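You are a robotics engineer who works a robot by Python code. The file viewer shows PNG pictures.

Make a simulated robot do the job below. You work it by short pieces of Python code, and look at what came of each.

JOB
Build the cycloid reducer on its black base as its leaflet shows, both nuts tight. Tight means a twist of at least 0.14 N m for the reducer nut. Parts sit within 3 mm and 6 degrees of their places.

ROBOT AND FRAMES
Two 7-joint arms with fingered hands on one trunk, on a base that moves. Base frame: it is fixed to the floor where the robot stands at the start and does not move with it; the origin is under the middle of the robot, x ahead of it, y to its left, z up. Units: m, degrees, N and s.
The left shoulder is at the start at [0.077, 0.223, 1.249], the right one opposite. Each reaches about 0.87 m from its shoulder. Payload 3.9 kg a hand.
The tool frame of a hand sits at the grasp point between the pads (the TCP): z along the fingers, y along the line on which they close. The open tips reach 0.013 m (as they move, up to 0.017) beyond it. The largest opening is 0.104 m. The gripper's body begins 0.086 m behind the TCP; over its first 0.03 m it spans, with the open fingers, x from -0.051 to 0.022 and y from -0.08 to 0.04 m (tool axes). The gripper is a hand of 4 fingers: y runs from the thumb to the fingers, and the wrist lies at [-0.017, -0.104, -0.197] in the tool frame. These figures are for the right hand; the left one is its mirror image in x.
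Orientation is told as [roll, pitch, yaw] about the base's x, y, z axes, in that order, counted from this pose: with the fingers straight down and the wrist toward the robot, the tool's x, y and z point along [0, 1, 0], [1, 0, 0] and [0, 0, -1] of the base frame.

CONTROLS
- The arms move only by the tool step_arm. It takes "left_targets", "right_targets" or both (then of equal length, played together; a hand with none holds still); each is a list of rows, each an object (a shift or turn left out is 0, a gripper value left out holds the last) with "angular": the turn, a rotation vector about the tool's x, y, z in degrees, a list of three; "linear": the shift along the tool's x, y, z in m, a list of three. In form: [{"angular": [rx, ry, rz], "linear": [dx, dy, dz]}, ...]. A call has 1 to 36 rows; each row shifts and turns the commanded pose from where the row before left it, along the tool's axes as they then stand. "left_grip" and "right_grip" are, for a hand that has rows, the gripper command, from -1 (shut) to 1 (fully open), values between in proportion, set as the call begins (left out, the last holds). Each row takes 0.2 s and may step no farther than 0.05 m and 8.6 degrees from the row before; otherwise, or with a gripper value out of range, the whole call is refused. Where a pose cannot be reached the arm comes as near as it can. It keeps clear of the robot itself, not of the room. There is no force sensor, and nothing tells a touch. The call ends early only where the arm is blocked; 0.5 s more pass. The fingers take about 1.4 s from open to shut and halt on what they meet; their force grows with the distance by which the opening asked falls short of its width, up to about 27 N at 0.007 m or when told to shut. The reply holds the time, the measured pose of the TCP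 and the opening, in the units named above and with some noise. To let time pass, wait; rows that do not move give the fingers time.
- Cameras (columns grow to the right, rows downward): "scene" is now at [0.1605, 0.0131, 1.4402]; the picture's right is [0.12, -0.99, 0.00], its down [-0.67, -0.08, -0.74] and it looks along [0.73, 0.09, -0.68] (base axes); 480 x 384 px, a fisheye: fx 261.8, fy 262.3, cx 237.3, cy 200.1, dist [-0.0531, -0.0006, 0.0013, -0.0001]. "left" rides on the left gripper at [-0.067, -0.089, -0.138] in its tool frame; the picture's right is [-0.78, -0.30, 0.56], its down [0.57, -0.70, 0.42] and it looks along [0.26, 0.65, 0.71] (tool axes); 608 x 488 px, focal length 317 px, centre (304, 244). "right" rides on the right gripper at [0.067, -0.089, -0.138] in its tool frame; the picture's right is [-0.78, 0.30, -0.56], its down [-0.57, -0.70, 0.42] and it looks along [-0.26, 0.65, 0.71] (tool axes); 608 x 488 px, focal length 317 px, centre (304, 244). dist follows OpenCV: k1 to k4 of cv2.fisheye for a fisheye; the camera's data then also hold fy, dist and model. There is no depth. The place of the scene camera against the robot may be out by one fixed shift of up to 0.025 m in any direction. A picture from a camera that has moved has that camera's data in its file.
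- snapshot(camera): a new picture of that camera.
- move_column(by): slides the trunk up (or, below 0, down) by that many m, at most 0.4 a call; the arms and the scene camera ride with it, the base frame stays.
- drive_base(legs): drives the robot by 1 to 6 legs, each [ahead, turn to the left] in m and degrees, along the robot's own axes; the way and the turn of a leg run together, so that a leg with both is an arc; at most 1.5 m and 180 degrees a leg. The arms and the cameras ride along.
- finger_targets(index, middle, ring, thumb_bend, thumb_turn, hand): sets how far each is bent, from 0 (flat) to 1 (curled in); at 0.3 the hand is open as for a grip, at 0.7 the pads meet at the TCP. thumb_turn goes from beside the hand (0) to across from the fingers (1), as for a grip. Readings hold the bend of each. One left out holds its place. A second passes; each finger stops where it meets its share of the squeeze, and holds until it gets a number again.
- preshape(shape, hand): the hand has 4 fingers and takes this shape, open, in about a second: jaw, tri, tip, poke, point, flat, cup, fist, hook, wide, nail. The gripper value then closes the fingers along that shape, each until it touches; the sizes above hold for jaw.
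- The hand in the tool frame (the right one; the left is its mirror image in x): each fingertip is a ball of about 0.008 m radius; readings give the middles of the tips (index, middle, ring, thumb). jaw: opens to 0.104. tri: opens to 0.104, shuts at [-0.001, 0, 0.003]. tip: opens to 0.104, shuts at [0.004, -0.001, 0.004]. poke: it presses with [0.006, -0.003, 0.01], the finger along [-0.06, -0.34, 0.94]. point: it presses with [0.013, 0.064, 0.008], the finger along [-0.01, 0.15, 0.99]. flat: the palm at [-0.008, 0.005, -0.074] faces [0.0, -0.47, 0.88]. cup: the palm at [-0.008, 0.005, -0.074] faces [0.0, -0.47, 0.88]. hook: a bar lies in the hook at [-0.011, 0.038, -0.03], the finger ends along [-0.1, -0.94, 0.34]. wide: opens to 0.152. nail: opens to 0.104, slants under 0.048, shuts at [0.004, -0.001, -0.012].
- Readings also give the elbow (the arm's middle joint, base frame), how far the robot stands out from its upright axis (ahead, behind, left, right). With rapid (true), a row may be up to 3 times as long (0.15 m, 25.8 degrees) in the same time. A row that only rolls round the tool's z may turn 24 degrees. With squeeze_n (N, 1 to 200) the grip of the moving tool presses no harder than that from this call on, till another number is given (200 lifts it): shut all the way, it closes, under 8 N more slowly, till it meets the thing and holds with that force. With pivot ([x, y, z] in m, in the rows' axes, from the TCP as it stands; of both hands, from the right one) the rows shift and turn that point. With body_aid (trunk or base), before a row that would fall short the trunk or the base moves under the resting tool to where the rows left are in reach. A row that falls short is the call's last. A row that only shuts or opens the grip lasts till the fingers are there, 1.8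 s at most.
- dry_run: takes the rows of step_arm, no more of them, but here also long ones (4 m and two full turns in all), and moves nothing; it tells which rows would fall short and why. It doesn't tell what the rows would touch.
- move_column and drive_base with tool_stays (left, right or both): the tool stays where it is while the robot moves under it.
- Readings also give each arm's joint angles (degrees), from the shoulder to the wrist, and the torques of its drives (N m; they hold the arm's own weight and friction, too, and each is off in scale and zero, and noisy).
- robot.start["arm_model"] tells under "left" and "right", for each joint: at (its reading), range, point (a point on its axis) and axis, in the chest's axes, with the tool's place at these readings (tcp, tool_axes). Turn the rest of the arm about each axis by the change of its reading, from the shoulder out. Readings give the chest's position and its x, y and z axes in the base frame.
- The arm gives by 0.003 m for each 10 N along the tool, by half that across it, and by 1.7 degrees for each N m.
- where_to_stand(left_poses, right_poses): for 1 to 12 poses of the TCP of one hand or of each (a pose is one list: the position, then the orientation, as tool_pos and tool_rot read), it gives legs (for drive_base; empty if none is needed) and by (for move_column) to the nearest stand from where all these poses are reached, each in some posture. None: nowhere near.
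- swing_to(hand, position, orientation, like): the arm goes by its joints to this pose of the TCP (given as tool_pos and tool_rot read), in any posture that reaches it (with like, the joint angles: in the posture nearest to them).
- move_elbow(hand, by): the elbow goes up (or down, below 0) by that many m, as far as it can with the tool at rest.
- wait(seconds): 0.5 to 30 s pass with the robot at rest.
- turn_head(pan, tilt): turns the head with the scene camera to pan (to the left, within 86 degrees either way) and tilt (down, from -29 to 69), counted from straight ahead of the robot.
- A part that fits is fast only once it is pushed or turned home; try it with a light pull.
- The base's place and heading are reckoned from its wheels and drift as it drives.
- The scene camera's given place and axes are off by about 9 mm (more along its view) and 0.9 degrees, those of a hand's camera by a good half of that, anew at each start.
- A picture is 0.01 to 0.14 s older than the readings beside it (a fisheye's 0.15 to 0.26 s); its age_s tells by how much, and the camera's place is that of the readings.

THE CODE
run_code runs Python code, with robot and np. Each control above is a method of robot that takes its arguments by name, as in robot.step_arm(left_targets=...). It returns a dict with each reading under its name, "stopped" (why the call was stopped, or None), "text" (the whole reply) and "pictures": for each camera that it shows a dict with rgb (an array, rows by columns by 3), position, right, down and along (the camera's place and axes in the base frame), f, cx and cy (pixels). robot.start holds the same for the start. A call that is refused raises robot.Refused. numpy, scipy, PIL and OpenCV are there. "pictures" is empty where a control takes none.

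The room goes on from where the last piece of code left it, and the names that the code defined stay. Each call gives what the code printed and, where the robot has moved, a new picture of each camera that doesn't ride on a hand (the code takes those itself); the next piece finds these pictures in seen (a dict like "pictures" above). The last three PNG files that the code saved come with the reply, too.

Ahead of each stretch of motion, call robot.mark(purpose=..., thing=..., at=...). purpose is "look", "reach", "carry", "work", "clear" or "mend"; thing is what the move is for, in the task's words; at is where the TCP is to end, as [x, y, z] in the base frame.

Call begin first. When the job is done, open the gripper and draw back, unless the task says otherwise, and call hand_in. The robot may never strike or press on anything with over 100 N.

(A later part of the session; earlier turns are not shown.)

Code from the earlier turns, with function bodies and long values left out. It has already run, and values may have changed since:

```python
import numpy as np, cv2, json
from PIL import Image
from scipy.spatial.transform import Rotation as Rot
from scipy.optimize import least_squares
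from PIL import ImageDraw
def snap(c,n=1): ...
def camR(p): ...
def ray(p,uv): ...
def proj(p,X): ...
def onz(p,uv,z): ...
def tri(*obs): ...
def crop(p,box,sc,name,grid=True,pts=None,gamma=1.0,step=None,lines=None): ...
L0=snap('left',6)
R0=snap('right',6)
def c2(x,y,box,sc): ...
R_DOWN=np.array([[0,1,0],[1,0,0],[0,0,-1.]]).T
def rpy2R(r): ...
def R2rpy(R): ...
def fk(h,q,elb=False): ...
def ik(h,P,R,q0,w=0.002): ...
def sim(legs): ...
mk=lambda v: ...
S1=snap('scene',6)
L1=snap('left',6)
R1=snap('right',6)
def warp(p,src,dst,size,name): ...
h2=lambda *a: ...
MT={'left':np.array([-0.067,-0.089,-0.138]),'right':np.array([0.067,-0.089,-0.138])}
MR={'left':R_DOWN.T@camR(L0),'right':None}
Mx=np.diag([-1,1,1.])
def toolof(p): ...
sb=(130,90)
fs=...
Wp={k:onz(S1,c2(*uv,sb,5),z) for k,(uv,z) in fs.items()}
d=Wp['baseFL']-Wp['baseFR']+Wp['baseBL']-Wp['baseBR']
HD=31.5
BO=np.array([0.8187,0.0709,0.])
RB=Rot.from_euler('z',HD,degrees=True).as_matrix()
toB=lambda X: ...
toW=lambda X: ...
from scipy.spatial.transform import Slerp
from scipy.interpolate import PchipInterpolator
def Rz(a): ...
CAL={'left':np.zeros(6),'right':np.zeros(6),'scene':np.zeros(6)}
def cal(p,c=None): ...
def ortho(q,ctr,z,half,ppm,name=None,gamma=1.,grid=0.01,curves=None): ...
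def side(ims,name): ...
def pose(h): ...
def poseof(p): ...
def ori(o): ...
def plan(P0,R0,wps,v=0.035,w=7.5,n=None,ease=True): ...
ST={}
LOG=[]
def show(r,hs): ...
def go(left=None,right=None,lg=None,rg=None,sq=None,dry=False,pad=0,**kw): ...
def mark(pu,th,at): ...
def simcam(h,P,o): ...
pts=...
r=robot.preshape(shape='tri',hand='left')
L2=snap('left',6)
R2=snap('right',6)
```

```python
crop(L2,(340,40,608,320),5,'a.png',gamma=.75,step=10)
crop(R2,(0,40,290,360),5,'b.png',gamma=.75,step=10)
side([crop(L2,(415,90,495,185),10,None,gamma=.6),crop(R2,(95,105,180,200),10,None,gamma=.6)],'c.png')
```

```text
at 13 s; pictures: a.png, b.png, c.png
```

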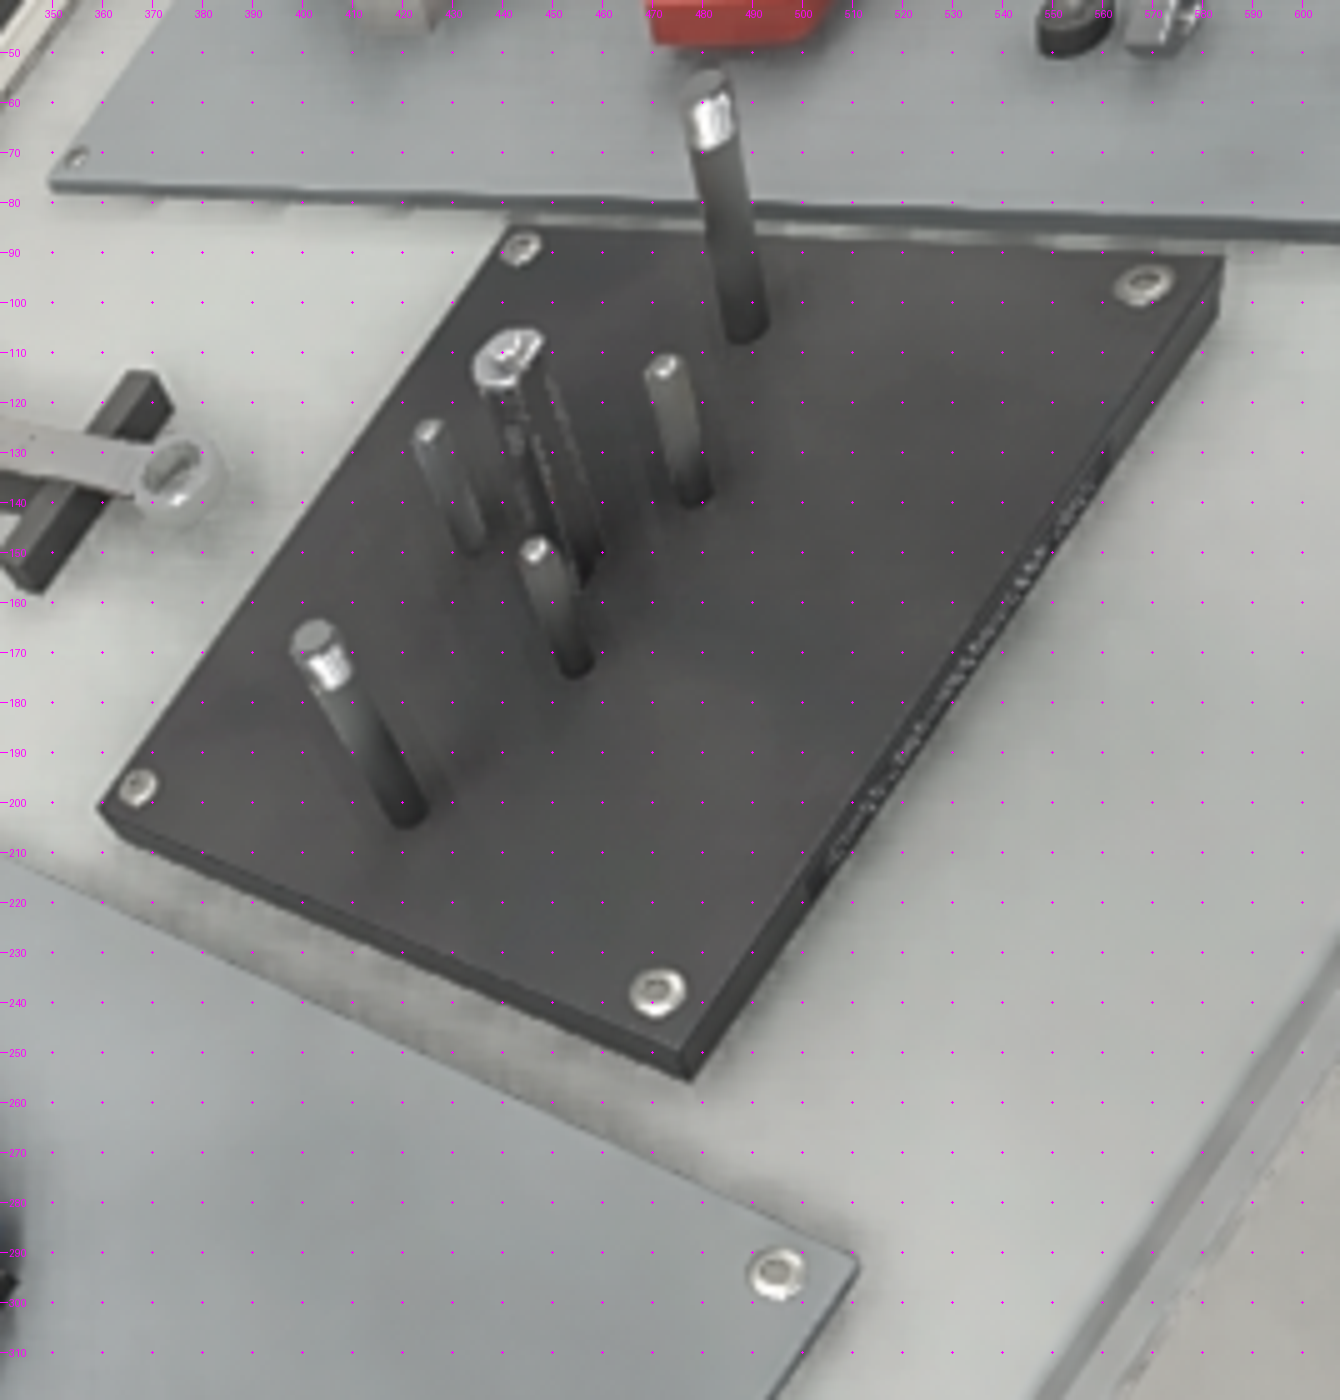

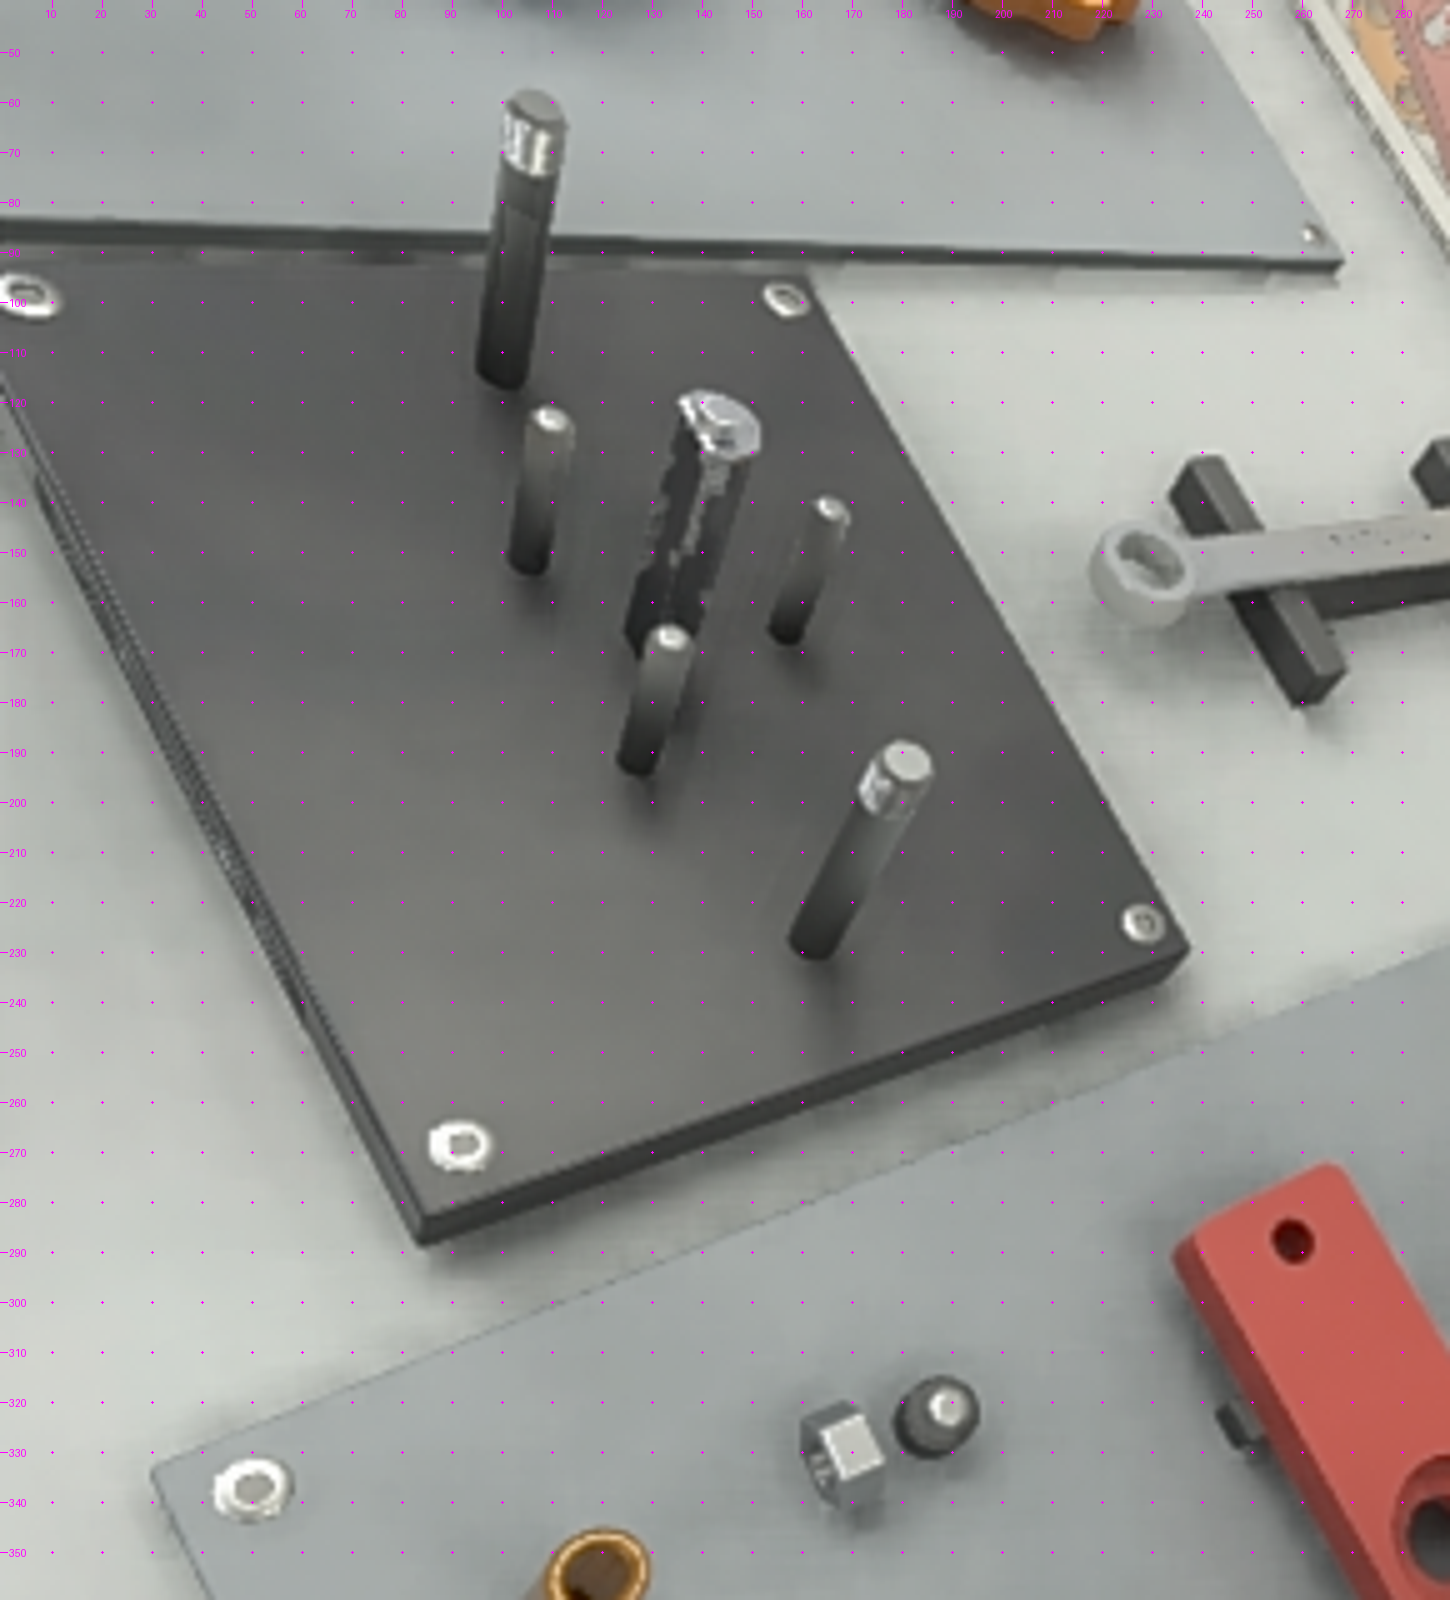

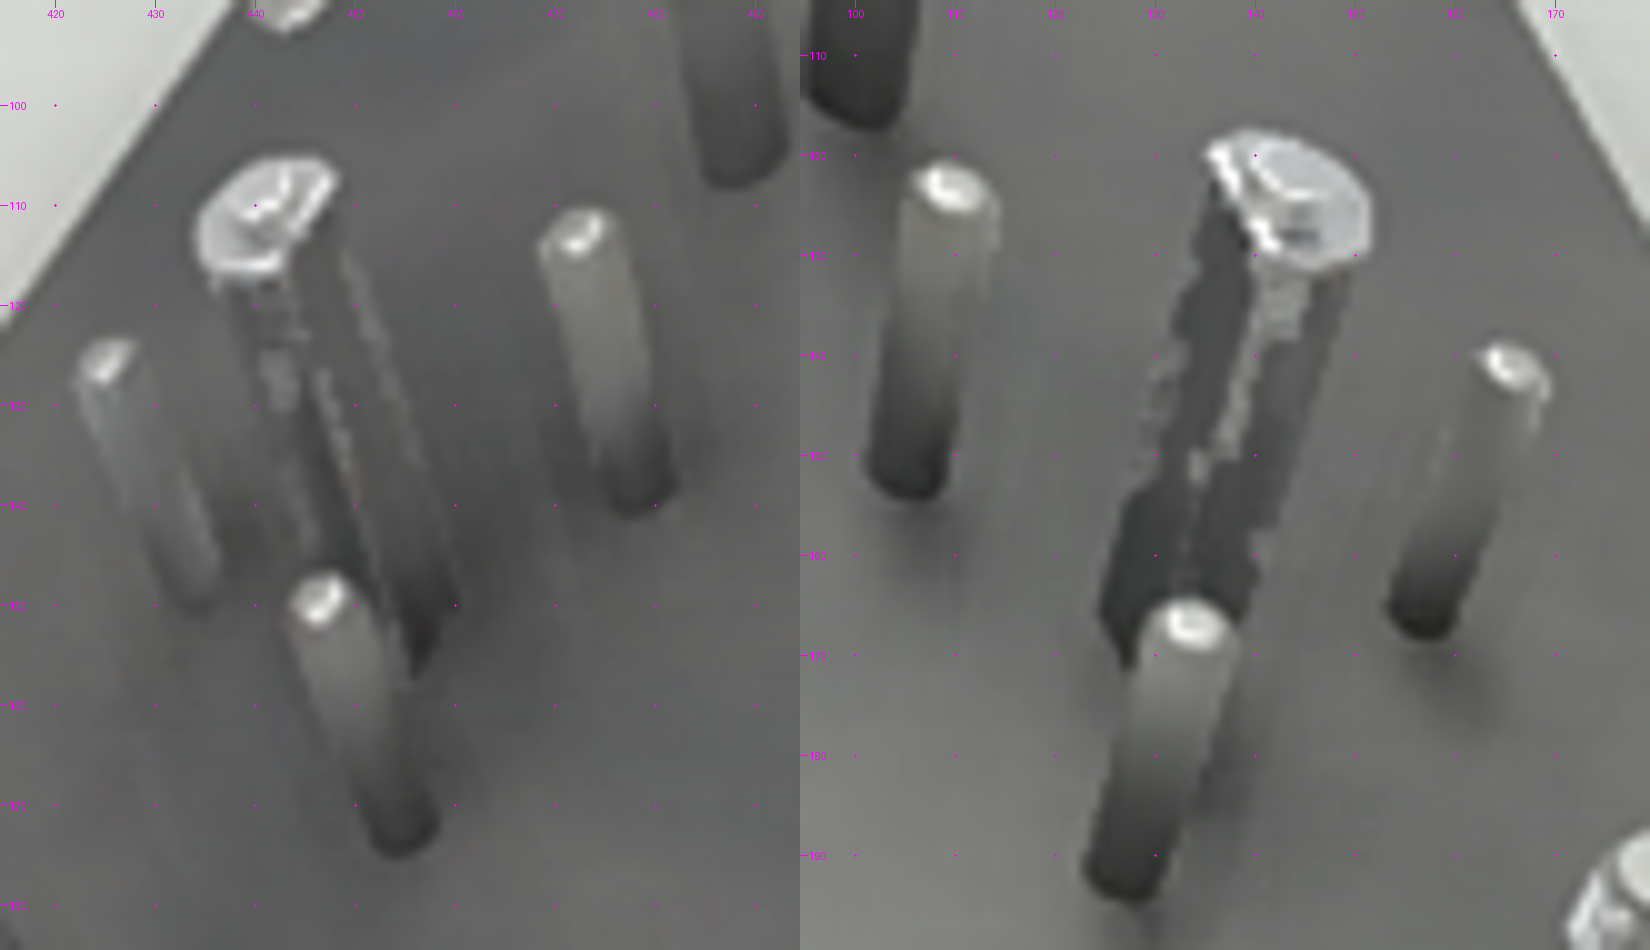

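```python
V={'L0':L0,'R0':R0,'L1':L1,'R1':R1,'L2':L2,'R2':R2}
OBS={}
def add(v,box,sc,**k):
    for n,uv in k.items(): OBS.setdefault(n,{})[v]=c2(*uv,box,sc)
add('L0',(300,0),4,sFL=(744,715),sFR=(911,412),sBL=(473,671),sBR=(625,411),mRFL=(1052,364),mRBL=(359,375),mLBR=(176,681),mLFR=(807,815),mLFL=(568,1256),brL=(716,277),brR=(829,80),rgL=(527,235),rgR=(638,55),blue=(351,903),org=(143,828))
add('R0',(20,0),4,sFL=(154,624),sFR=(663,747),sBL=(227,354),mRFL=(741,861),mRBL=(747,285),mLBR=(207,37),mRFR=(1157,946),brL=(843,571),brR=(1079,652),rgL=(889,396),rgR=(1106,490))
add('L2',(340,40),5,sBR=(520,247),sFR=(1145,283),sFL=(657,991),sBL=(137,787),mLFR=(776,1272),mRBL=(76,157),stL=(314,636),stR=(709,87),pB=(428,431),pR=(665,366),pL=(536,548),cBR=(510,226),cFR=(1225,256),cBL=(97,806),cFL=(680,1057))
add('R2',(0,40),5,sFL=(28,293),sBL=(786,298),sBR=(1143,922),sFR=(462,1144),mRFL=(253,1487),mLBR=(1311,234),stL=(533,106),stR=(907,762),pL=(549,417),pB=(830,508),pR=(671,636),brL=(1293,1241),cBL=(809,277),cBR=(1190,948),cFR=(424,1220))
add('L2',(0,0),2,mLBR=(547,369),brL=(976,66),rgL=(829,29),blue=(605,590),lfBR=(734,47),lfTL=(29,201))
add('R2',(0,0),2,org=(405,34),lfBL=(505,60))
add('L1',(0,0),2,mLBR=(987,367),mLBL=(780,502),mLFL=(1061,941),blue=(1039,618),org=(917,472),lfBL=(822,408),lfTL=(605,95))
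add('R1',(0,0),2,mLBR=(111,333),mRBL=(410,536),sBR=(176,749),stR=(21,866),brL=(288,839),brR=(484,938),rgL=(430,675),lfBL=(8,160),lfBR=(557,559))
# views before the drive get their own floor offset
def calv(v,x):
    p=V[v]; q=cal(p,x[:6] if p['cam']=='left' else x[6:12])
    if v in('L0','R0'):
        R=Rz(np.degrees(x[14])); q['position']=R@q['position']+[x[12],x[13],0]
        for k in('right','down','along'):q[k]=R@q[k]
    return q
XC=np.zeros(15)
def triq(obs):
    A=np.zeros((3,3));b=np.zeros(3)
    for q,uv in obs:
        o,d=ray(q,uv); M=np.eye(3)-np.outer(d,d); A+=M;b+=M@o
    X=np.linalg.solve(A,b); A=np.zeros((3,3));b=np.zeros(3)
    for q,uv in obs:
        o,d=ray(q,uv); M=(np.eye(3)-np.outer(d,d))/np.sum((X-o)**2); A+=M;b+=M@o
    return np.linalg.solve(A,b)
def bares(x,out=None):
    Q={v:calv(v,x) for v in V}; r=[]
    for n,o in OBS.items():
        if len(o)<2: continue
        X=triq([(Q[v],uv) for v,uv in o.items()]); e=[proj(Q[v],X)-uv for v,uv in o.items()]
        if out is not None: out[n]=(X,dict(zip(o,np.round(e,1).tolist())))
        r+=list(np.ravel(e)/0.35)
    return np.r_[r,x[:12]/np.tile([.004]*3+[.007]*3,2),x[12:15]/[.02,.02,.03]]
s=least_squares(bares,XC,loss='soft_l1',x_scale=.003); XC=s.x; print(XC*1000,np.sqrt(np.diag(np.linalg.inv(s.jac.T@s.jac)))*1000)
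PT={};bares(XC,PT)
for n in PT: print(n,(PT[n][0]*1000).round(1),PT[n][1])
```

```text
[ -0.2995  -3.5144  -4.3672  -2.1582  12.7095   4.9163  -1.0196   1.0675   4.6588  -3.8735  -3.3422 -10.1159   0.9842  -0.6594  16.548 ] [2.2541 1.898  2.9957 2.5573 2.9802 1.0672 2.1815 1.7483 2.8686 2.1081 2.4327 1.3    0.8796 0.85   1.1469]
sFL [-67.4  71.3 878. ] {'L0': [-0.4, 0.2], 'R0': [0.3, -0.2], 'L2': [-0.1, -0.0], 'R2': [-0.6, 0.1]}
sFR [-68.7 -71.6 878.1] {'L0': [-0.0, 0.1], 'R0': [0.3, 0.1], 'L2': [-0.0, 0.1], 'R2': [-0.0, -0.1]}
sBL [ 46.1  70.7 877.6] {'L0': [-0.1, 0.1], 'R0': [-0.2, -0.1], 'L2': [0.1, -0.1], 'R2': [-0.0, 0.0]}
sBR [ 45.  -72.4 877.4] {'L0': [-0.0, -0.0], 'L2': [-0.1, 0.0], 'R2': [0.0, 0.0], 'R1': [-0.1, 0.1]}
mRFL [-103.5 -102.1  869.6] {'L0': [0.0, 0.2], 'R0': [0.3, 0.1], 'R2': [0.0, -0.2]}
mRBL [ 210.1 -105.   866.9] {'L0': [0.3, 0.3], 'R0': [0.4, 0.0], 'L2': [0.0, -0.1], 'R1': [-0.1, -0.2]}
mLBR [209.9  99.9 868.4] {'L0': [-0.7, 0.4], 'R0': [-0.2, 0.0], 'R2': [0.2, 0.3], 'L2': [0.1, -0.2], 'L1': [0.4, -0.3], 'R1': [-0.8, 0.1]}
mLFR [-102.2  102.5  870.7] {'L0': [0.1, 0.0], 'L2': [-0.0, -0.0]}
mLFL [-101.4  285.9  872.7] {'L0': [-0.1, 0.1], 'L1': [0.2, 0.0]}
brL [  32.7 -138.1  886.2] {'L0': [-0.1, 0.3], 'R0': [0.3, 0.3], 'R2': [-0.2, -0.2], 'L2': [0.0, -0.2], 'R1': [0.3, -0.1]}
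brR [  31.8 -251.   887. ] {'L0': [0.3, -0.1], 'R0': [0.0, -0.0], 'R1': [-0.0, -0.1]}
rgL [ 126.4 -154.8  903.6] {'L0': [0.0, -0.1], 'R0': [0.1, -0.1], 'L2': [0.8, -0.1], 'R1': [-0.0, -0.5]}
rgR [ 124.2 -267.6  904.1] {'L0': [-0.1, -0.2], 'R0': [-0.1, 0.1]}
blue [ 34.7 192.9 887.3] {'L0': [0.3, -0.1], 'L2': [-0.1, 0.1], 'L1': [-0.1, -0.3]}
org [158.9 189.2 885.8] {'L0': [-0.0, 0.2], 'R2': [-0.4, -0.1], 'L1': [0.1, -0.5]}
stL [-11.1  55.7 931.6] {'L2': [0.4, 0.2], 'R2': [0.5, -0.3]}
stR [-11.6 -57.3 930.9] {'L2': [-0.9, 0.0], 'R2': [-0.2, 0.2], 'R1': [-0.2, 0.5]}
pB [ 11.1  -0.7 910.2] {'L2': [0.0, 0.0], 'R2': [0.0, -0.0]}
pR [-22.7 -19.7 910.5] {'L2': [-0.1, -0.0], 'R2': [-0.0, 0.0]}
pL [-22.6  18.8 910.9] {'L2': [0.1, 0.1], 'R2': [0.1, -0.1]}
cBR [ 52.3 -79.6 875.6] {'L2': [-0.2, -0.1], 'R2': [-0.1, 0.1]}
cFR [-76.2 -79.5 876.5] {'L2': [0.2, 0.0], 'R2': [0.1, -0.0]}
cBL [ 54.1  77.3 875.8] {'L2': [-0.3, -0.1], 'R2': [-0.3, 0.2]}
lfBR [ 265.6 -205.6  862.3] {'L2': [0.3, -0.1], 'R1': [-0.0, -0.2]}
lfTL [ 415.1  210.2 1124.5] {'L2': [-0.0, 0.4], 'L1': [0.1, -0.3]}
lfBL [267.1 211.  867.1] {'R2': [0.7, -0.1], 'L1': [-0.2, 0.2], 'R1': [-0.4, 0.5]}
at 13 s; pictures: none, as the robot has not moved
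```

```python
CAL['left']=XC[:6].copy();CAL['right']=XC[6:12].copy()
def tipsB(p,tips):
    P,R=poseof(p); return np.array(tips)@R.T+P
def ballc(q,X,r):
    d=X-q['position'];d/=np.linalg.norm(d);a=np.cross(d,[0,0,1.]);a/=np.linalg.norm(a);b=np.cross(d,a);t=np.linspace(0,2*np.pi,40)
    return proj(q,X+r*(np.outer(np.cos(t),a)+np.outer(np.sin(t),b)))
L2['tips']=r['left_fingertips'];R2['tips']=r['right_fingertips'];R1['tips']=robot.start['right_fingertips'];L1['tips']=robot.start['left_fingertips']
ims=[]
for p,box in((L2,(220,170,390,460)),(R1,(220,170,390,470)),(R2,(220,170,390,460))):
    q=cal(p); ims.append(crop(p,box,3,None,gamma=.6,lines=[ballc(q,X,.008) for X in tipsB(p,p['tips'])]))
side(ims,'a.png')
side([ortho(cal(L1),(-0.06,0.197),0.882,0.025,12),ortho(cal(L2),(-0.06,0.197),0.882,0.025,12),crop(L2,(355,338,405,388),12,None)],'b.png')
```

```text
at 13 s; pictures: a.png, b.png
```

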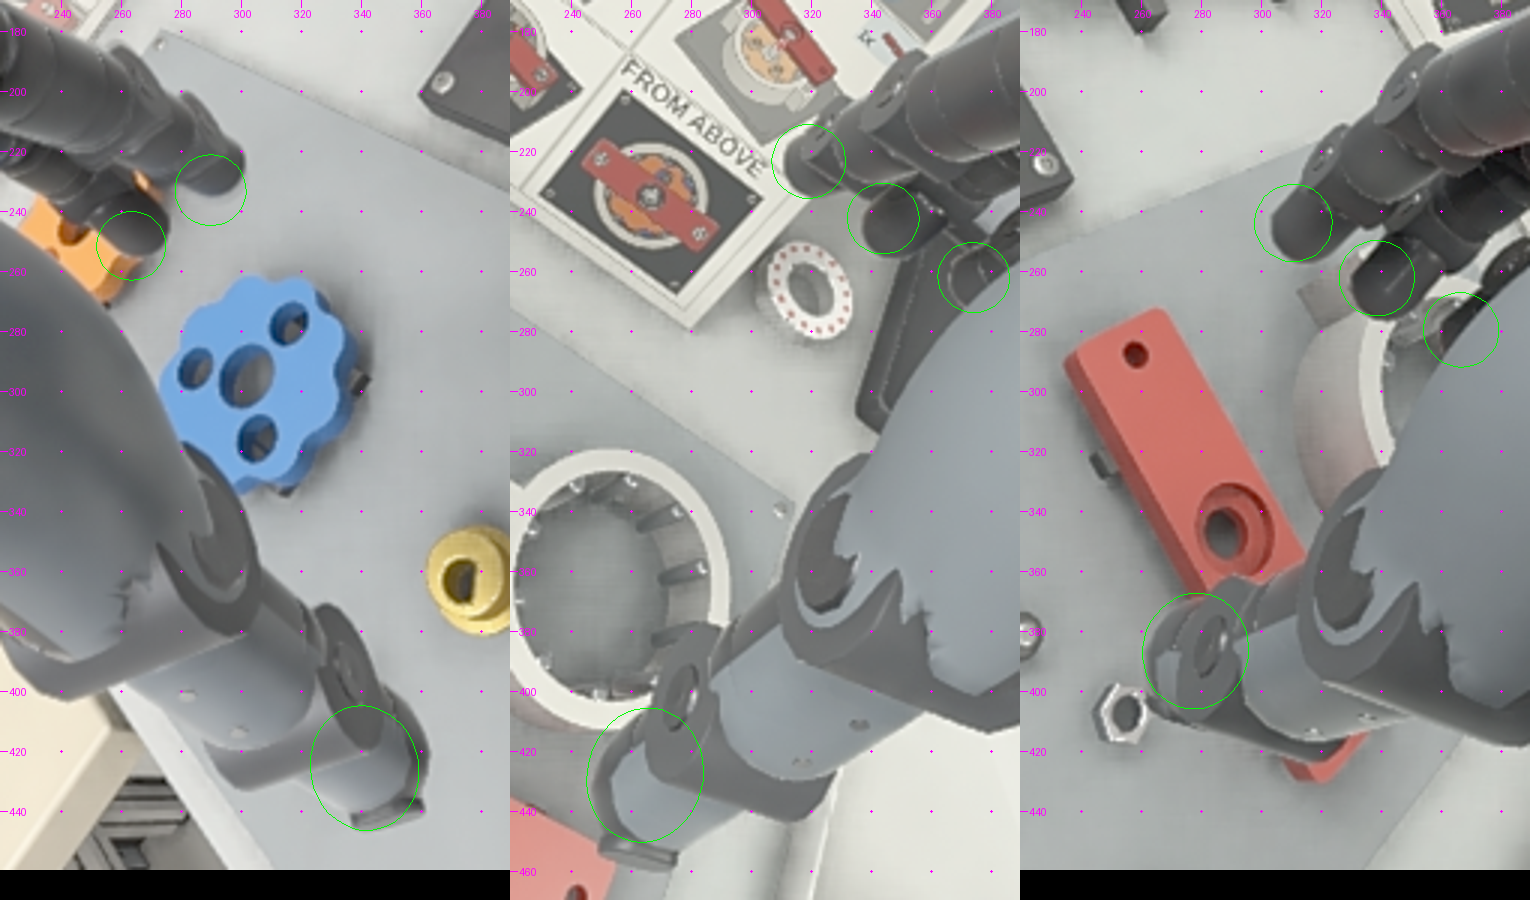

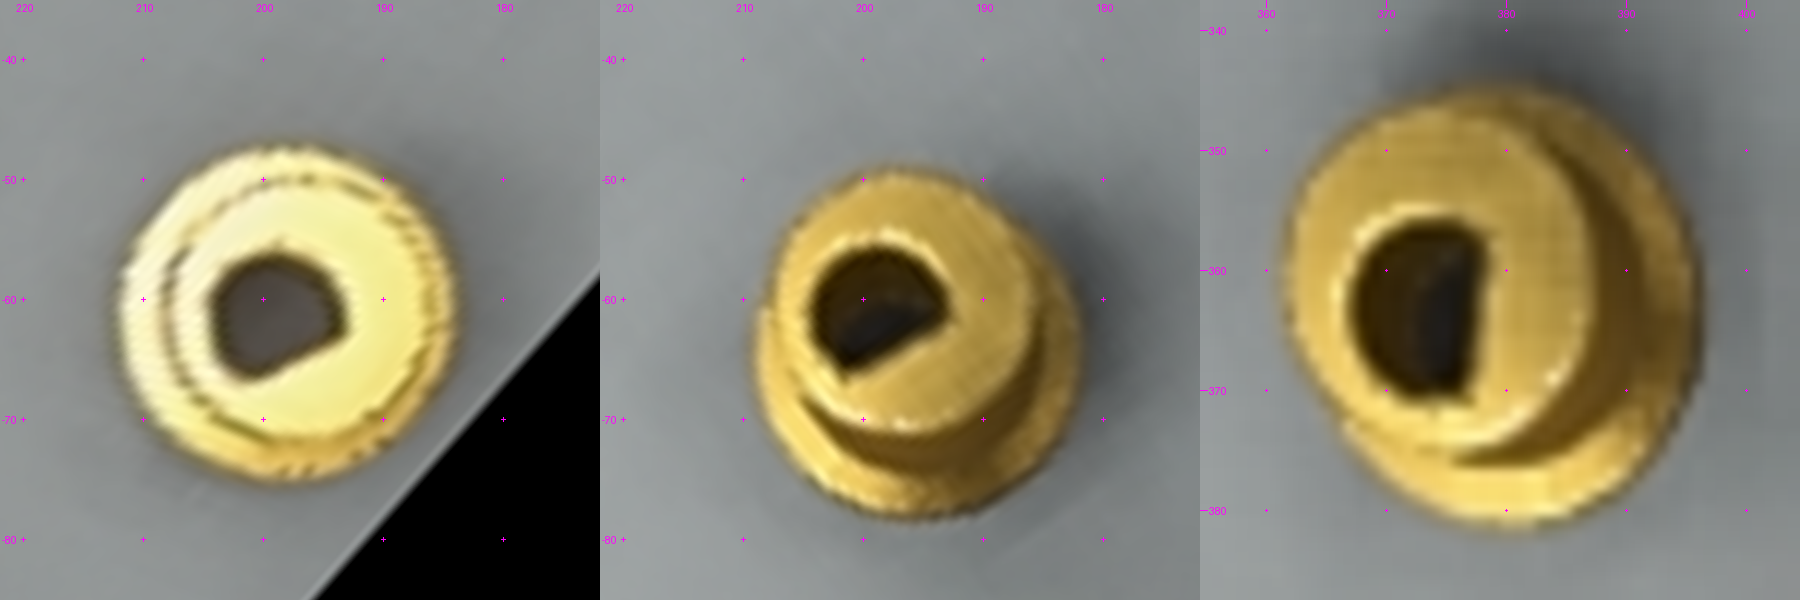

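```python
R1f=dict(R1);R1f['rgb']=R1['rgb'][:,::-1].copy()
side([crop(L1,(130,140,380,300),3,None,gamma=.6),crop(R1f,(130,140,380,300),3,None,gamma=.6)],'a.png')
side([crop(L1,(200,290,380,470),5,None,gamma=.6,step=10),crop(R1f,(200,290,380,470),5,None,gamma=.6,step=10)],'b.png')
side([crop(L1,(200,150,320,270),7,None,gamma=.6),crop(R1f,(200,150,320,270),7,None,gamma=.6)],'c.png')
```

```text
at 13 s; pictures: a.png, b.png, c.png
```

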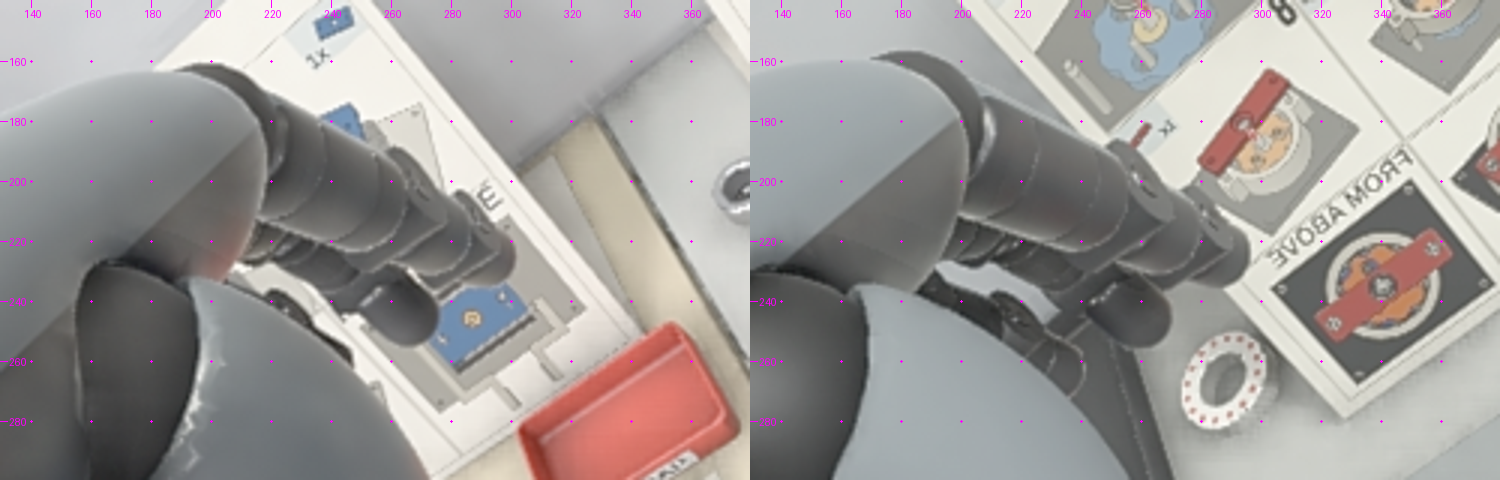

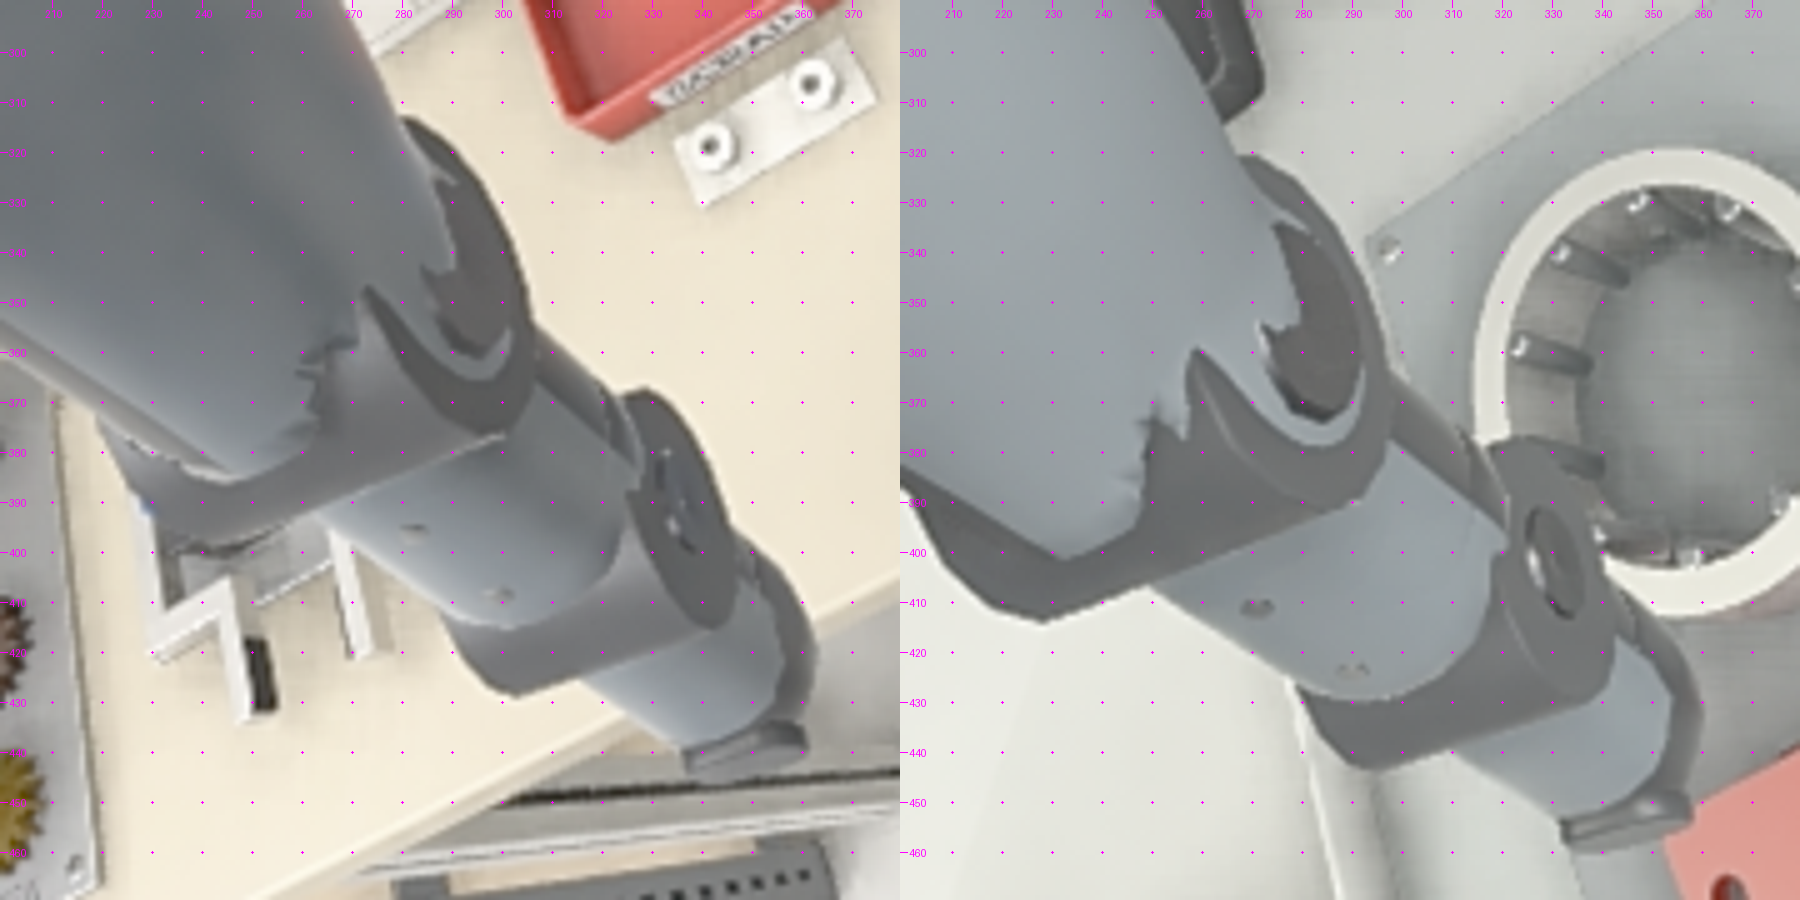

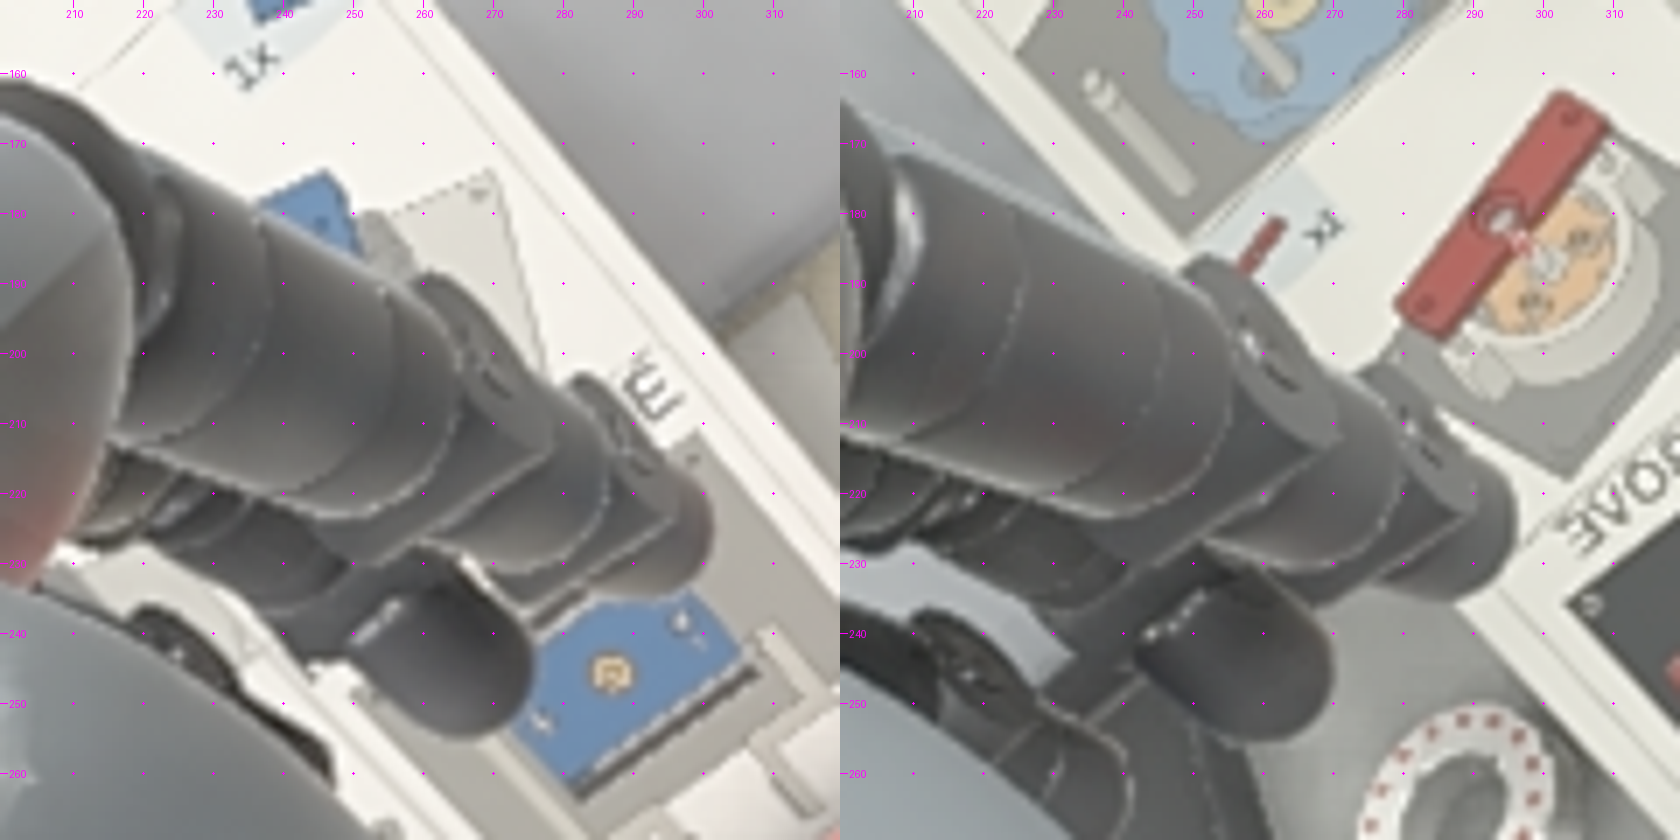

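```python
def toolcam(h,c):
    R=MR[h]; C=R@Rot.from_rotvec(c[3:6]).as_matrix()
    return {'position':MT[h]+R@c[:3],'right':C[:,0],'down':C[:,1],'along':C[:,2],'f':316.6,'cx':304.,'cy':244.}
PP=np.array([303.5,243.5])
MIR=[((282.5,395.2),(270.8,411.0),.095,.015),((299.5,408.2),(290,423.5),.102,.015),((337,441.5),(333,455.5),.127,.008),((273,346.5),(259,359),.085,.015),((291,224.5),(285.5,225),.212,.003),((265.3,244.5),(259.3,245),.22,.003),((192.5,232.5),(164.5,234.5),.06,.02)]
TIP=[((-.0116,.0586,.003),(291,224.5),(285.5,225)),((.0108,.0602,.004),(265.3,244.5),(259.3,245))]
def extra(x):
    ql=toolcam('left',x[:6]);qr=toolcam('right',x[6:12]); r=[]
    for i,(a,b,d,sd) in enumerate(MIR):
        o,dr=ray(ql,a); X=o+dr*(d+x[15+i]); r+=list((proj(qr,X*[-1,1,1])-[607-b[0],b[1]])/.5)+[x[15+i]/sd]
    for X,a,b in TIP:
        r+=list((proj(ql,X)-a)/2.5)+list((proj(qr,np.array(X)*[-1,1,1])-[607-b[0],b[1]])/2.5)
    return np.array(r)
LEVEL=[['sFL','sFR','sBL','sBR'],['mRFL','mRBL','mLBR','mLFR','mLFL'],['stL','stR'],['brL','brR'],['blue','org'],['rgL','rgR']]
def bares2(x,out=None):
    out={} if out is None else out
    r=bares(x,out); lv=[]
    for g in LEVEL:
        z=np.array([out[n][0][2] for n in g]); lv+=list((z-z.mean())/.0004)
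    return np.r_[r,lv,extra(x)]
for off in (0,.5):
    for p in list(V.values()): p['cx']=304-off;p['cy']=244-off
    def toolcam(h,c,off=off):
        R=MR[h]; C=R@Rot.from_rotvec(c[3:6]).as_matrix()
        return {'position':MT[h]+R@c[:3],'right':C[:,0],'down':C[:,1],'along':C[:,2],'f':316.6,'cx':304.-off,'cy':244.-off}
    s=least_squares(bares2,np.r_[XC[:15],np.zeros(7)],loss='soft_l1',x_scale=.003); print(s.cost,s.x*1000,np.sqrt(np.diag(np.linalg.inv(s.jac.T@s.jac)))*1000)
XC=s.x;PT={};bares2(XC,PT);print(extra(XC).round(1))
for n in PT: print(n,(PT[n][0]*1000).round(1),PT[n][1])
```

```text
61.251073975509726 [-0.0945  1.1314 -3.7845  4.3933  8.4338  4.5879 -2.9295  0.021   4.0922 -4.0055 -1.0876 -8.3683 -1.3928  1.1628 16.9496  2.5839  4.0874  8.3126  1.7599
 -0.5222 -0.6216 13.2286] [0.7435 0.6474 1.205  1.2181 1.2023 0.8053 0.7475 0.6243 1.1859 1.0684 1.3074 0.9744 0.3311 0.3754 0.8286 4.8215 5.4775 7.1344 4.3013 3.067  3.0944 3.3353]
58.37157339120454 [-0.1018  0.997  -4.0594  5.5343  7.2333  4.5072 -3.1279 -0.1741  4.0271 -3.4545 -1.7691 -8.7945 -1.2271  1.0469 16.6458  4.956   6.3413 10.2606  4.1322
 -0.5617 -0.6639 15.8618] [0.7457 0.6511 1.1968 1.2184 1.1984 0.7888 0.7488 0.626  1.178  1.0586 1.2888 0.9629 0.332  0.3732 0.8268 4.9595 5.6287 7.3638 4.4213 3.0776 3.1077 3.4564]
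[-0.   0.1  0.3 -0.6  0.4  0.4  0.6  0.2  1.3 -0.1  0.1  0.3 -3.4 -4.5 -0.2 -3.  -2.8 -0.2  0.   0.1  0.8 -0.6  0.8 -0.1 -0.   0.   0.  -0.7 -0.5]
sFL [-67.6  74.2 876.8] {'L0': [-0.5, -0.0], 'R0': [0.1, -0.1], 'L2': [0.1, 0.0], 'R2': [-0.4, 0.1]}
sFR [-69.  -69.4 876.6] {'L0': [-0.1, 0.1], 'R0': [0.2, 0.2], 'L2': [0.5, 0.0], 'R2': [0.3, -0.3]}
sBL [ 46.3  73.2 876.6] {'L0': [-0.2, 0.0], 'R0': [-0.1, -0.1], 'L2': [0.1, -0.1], 'R2': [-0.1, 0.0]}
sBR [ 45.3 -70.6 876.3] {'L0': [-0.1, 0.1], 'L2': [-0.0, 0.1], 'R2': [0.1, 0.0], 'R1': [-0.2, 0.2]}
mRFL [-104.3 -100.   868.3] {'L0': [0.2, -0.0], 'R0': [0.2, 0.3], 'R2': [0.2, -0.3]}
mRBL [ 210.5 -103.6  866.9] {'L0': [0.4, 0.4], 'R0': [0.5, -0.3], 'L2': [0.3, 0.0], 'R1': [-0.1, -0.4]}
mLBR [210.9 102.1 867.7] {'L0': [-0.7, 0.4], 'R0': [0.1, -0.0], 'R2': [0.1, 0.3], 'L2': [0.3, -0.1], 'L1': [0.3, -0.7], 'R1': [-1.0, -0.1]}
mLFR [-101.8  105.   867.4] {'L0': [-0.2, -0.0], 'L2': [0.1, 0.0]}
mLFL [-100.8  289.2  867.9] {'L0': [-0.1, 0.0], 'L1': [0.1, 0.0]}
brL [  32.8 -136.5  885. ] {'L0': [-0.2, 0.4], 'R0': [0.3, 0.4], 'R2': [-0.0, -0.3], 'L2': [0.2, -0.1], 'R1': [0.3, 0.0]}
brR [  31.8 -249.9  886.1] {'L0': [0.1, 0.2], 'R0': [-0.0, -0.1], 'R1': [0.1, 0.1]}
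rgL [ 126.6 -153.3  903.3] {'L0': [-0.0, 0.1], 'R0': [0.2, -0.3], 'L2': [0.9, -0.1], 'R1': [-0.1, -0.4]}
rgR [ 123.8 -266.6  904. ] {'L0': [0.0, 0.0], 'R0': [0.0, -0.0]}
blue [ 35.1 195.7 885.7] {'L0': [0.3, -0.2], 'L2': [-0.0, 0.3], 'L1': [-0.2, -0.3]}
org [159.4 191.8 885.1] {'L0': [0.0, 0.1], 'R2': [-0.7, -0.0], 'L1': [-0.1, -0.7]}
stL [-11.3  58.5 930.6] {'L2': [0.2, 0.1], 'R2': [0.3, -0.2]}
stR [-11.6 -55.1 929.6] {'L2': [-1.1, 0.1], 'R2': [-0.1, 0.3], 'R1': [-0.6, 0.8]}
pB [ 11.    1.7 909. ] {'L2': [-0.0, -0.0], 'R2': [-0.0, 0.0]}
pR [-22.9 -17.2 909.2] {'L2': [-0.1, -0.0], 'R2': [-0.0, 0.0]}
pL [-22.8  21.5 909.7] {'L2': [0.1, 0.0], 'R2': [0.1, -0.0]}
cBR [ 52.6 -77.8 874.5] {'L2': [-0.0, -0.0], 'R2': [-0.0, 0.0]}
cFR [-76.6 -77.2 874.7] {'L2': [0.7, 0.1], 'R2': [0.4, -0.2]}
cBL [ 54.4  79.8 874.8] {'L2': [-0.3, -0.2], 'R2': [-0.3, 0.2]}
lfBR [ 265.1 -204.1  863.6] {'L2': [0.6, -0.2], 'R1': [-0.0, -0.4]}
lfTL [ 411.   212.4 1126.8] {'L2': [-0.0, 0.1], 'L1': [0.0, -0.1]}
lfBL [268.2 213.1 866.5] {'R2': [0.5, 0.1], 'L1': [-0.2, -0.0], 'R1': [-0.6, 0.4]}
at 13 s; pictures: none, as the robot has not moved
```

```python
CAL['left']=XC[:6].copy();CAL['right']=XC[6:12].copy()
_snap=snap
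def snap(c,n=5):
    p=_snap(c,n)
    if c!='scene': p['cx']=303.5;p['cy']=243.5
    return p
from scipy.ndimage import map_coordinates,gaussian_filter
def circ(c,r,a0=0,a1=360,n=48,R=None):
    t=np.radians(np.linspace(a0,a1,n,endpoint=(a1-a0)%360!=0)); P=np.c_[np.cos(t),np.sin(t),0*t]*r; T=np.c_[-np.sin(t),np.cos(t),0*t]
    if R is not None: P=P@R.T;T=T@R.T
    return np.asarray(c)+P,T
def seg(a,b,n=12):
    a=np.asarray(a,float);b=np.asarray(b,float);t=np.linspace(0.08,.92,n)[:,None]; return a+(b-a)*t,np.tile((b-a)/np.linalg.norm(b-a),(n,1))
def edges(q,P,T,k,pol=0,chan=None,thr=3):
    uv=proj(q,P); t=proj(q,P+T*1e-4)-uv; t/=np.linalg.norm(t,axis=1)[:,None]; n=np.c_[t[:,1],-t[:,0]]
    s=np.arange(-k-1,k+1.01,.25); im=q['rgb'].astype(float)
    g=[]
    for c in range(3):
        a=0
        for dt in(-.7,0,.7):
            xy=uv[:,None,:]+n[:,None,:]*s[None,:,None]+t[:,None,:]*dt
            a=a+map_coordinates(im[...,c],[xy[...,1],xy[...,0]],order=1,mode='nearest')/3
        g.append(np.gradient(gaussian_filter(a,(0,2),mode='nearest'),axis=1)*4)
    g=np.array(g)
    if chan is not None: m=np.tensordot(np.array(chan,float),g,1); m=m*pol if pol else abs(m)
    elif pol: m=g.mean(0)*pol
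    else: m=np.sqrt((g**2).mean(0))
    i=np.argmax(m[:,4:-4]*(1-.3*(s[4:-4]/k)**2),1)+4; j=np.arange(len(i)); a,b,c=m[j,i-1],m[j,i],m[j,i+1]
    off=s[i]+np.clip(.5*(a-c)/(a-2*b+c-1e-9),-1,1)*.25
    ok=(b>thr)&(i>4)&(i<len(s)-5)&(uv[:,0]>2)&(uv[:,0]<605)&(uv[:,1]>2)&(uv[:,1]<485)
    if 'mask' in q:
        ii=np.clip(uv.round().astype(int),0,[607,487]); ok&=q['mask'][ii[:,1],ii[:,0]]
    return uv+n*off[:,None],n,ok
def efit(model,x0,sig,ks=(3,2,1.5,1.2),verbose=True):
    """model(x)-> list of (view,(P,T),opts); x in mm/deg; sig prior sigmas"""
    x0=np.array(x0,float);x=x0.copy();sig=np.array(sig,float)
    for k in ks:
        E=[edges(q,*c,k,**o) for q,c,o in model(x)]
        def f(x):
            r=[np.sum((proj(q,c[0])-e[0])*e[1],1)[e[2]]/.25 for (q,c,o),e in zip(model(x),E)]
            return np.concatenate(r)
        def g(x):
            r=f(x); return np.r_[np.sign(r)*np.sqrt(2*np.log1p(r**2/2)),(x-x0)/sig]
        s=least_squares(g,x,x_scale=np.minimum(sig,1)); x=s.x
    if verbose:
        r=f(x)*.25; print('fit',x.round(2),'sd',np.sqrt(np.diag(np.linalg.inv(s.jac.T@s.jac))).round(2),'n',len(r),'med',np.median(abs(r)).round(2))
    return x
def overlay(model,x,name,size=600,margin=12,gamma=.8,dots=True):
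    M=model(x); qs=[]
    for q,c,o in M:
        if not any(q is a for a in qs): qs.append(q)
    ims=[]
    for q in qs:
        U=np.vstack([np.atleast_2d(proj(q,c[0])) for qq,c,o in M if qq is q]); lo=U.min(0)-margin;hi=U.max(0)+margin; w=max(hi-lo); c=(lo+hi)/2
        sc=max(1,int(size/w)); w=int(size/sc); box=(int(c[0]-w/2),int(c[1]-w/2),int(c[0]-w/2)+w,int(c[1]-w/2)+w)
        im=crop(q,box,sc,None,gamma=gamma); d=ImageDraw.Draw(im)
        for u in U:
            X=(u[0]-box[0]+.5)*sc;Y=(u[1]-box[1]+.5)*sc; d.ellipse([X-1,Y-1,X+1,Y+1],fill=(0,255,0))
        ims.append(im)
    side(ims,name)
def u2(a): return np.array([np.cos(np.radians(a)),np.sin(np.radians(a)),0])
def dshape(c,r,fl,a,R=np.eye(3)):
    h=np.degrees(np.arccos(fl/r)); c=np.asarray(c)
    return [circ(c,r,a+h+6,a+360-h-6,28,R),seg(c+R@u2(a-h)*r,c+R@u2(a+h)*r,12)]
q1,q2=cal(L1),cal(L2)
def m_gold(x):
    c=x[:3]/1000; a=x[3]; hc=c+u2(a-90)*x[7]/1000+u2(a)*x[8]/1000; out=[]
    for q in(q1,q2):
        out+=[(q,k,{}) for k in dshape(hc,x[5]/1000,x[6]/1000,a)]
    out.append((q2,circ(c,x[4]/1000,-60,90,20),{}));out.append((q2,circ(c,x[4]/1000,150,270,20),{'chan':(1,1,0)}))
    fc=c*[1,1,0]+[0,0,x[9]/1000]
    out.append((q1,circ(fc,x[10]/1000),{'chan':(1,0,-1)}))
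    return out
side([ortho(q1,(-0.06,0.2),0.879,0.025,12),ortho(q2,(-0.06,0.2),0.879,0.025,12)],'b.png')
xg=efit(m_gold,[-60,199.5,879,208,10.9,5.9,3.4,2.5,0,868,14],[3,3,5,10,1,1,1,1,1,1,1]); overlay(m_gold,xg,'a.png')
```

```text
fit [-60.04 199.6  879.99 206.12  10.72   5.78   3.81   2.39  -0.04 865.94  14.36] sd [0.05 0.06 0.11 1.3  0.04 0.04 0.09 0.07 0.09 0.59 0.04] n 168 med 0.19
at 13 s; pictures: b.png, a.png
```

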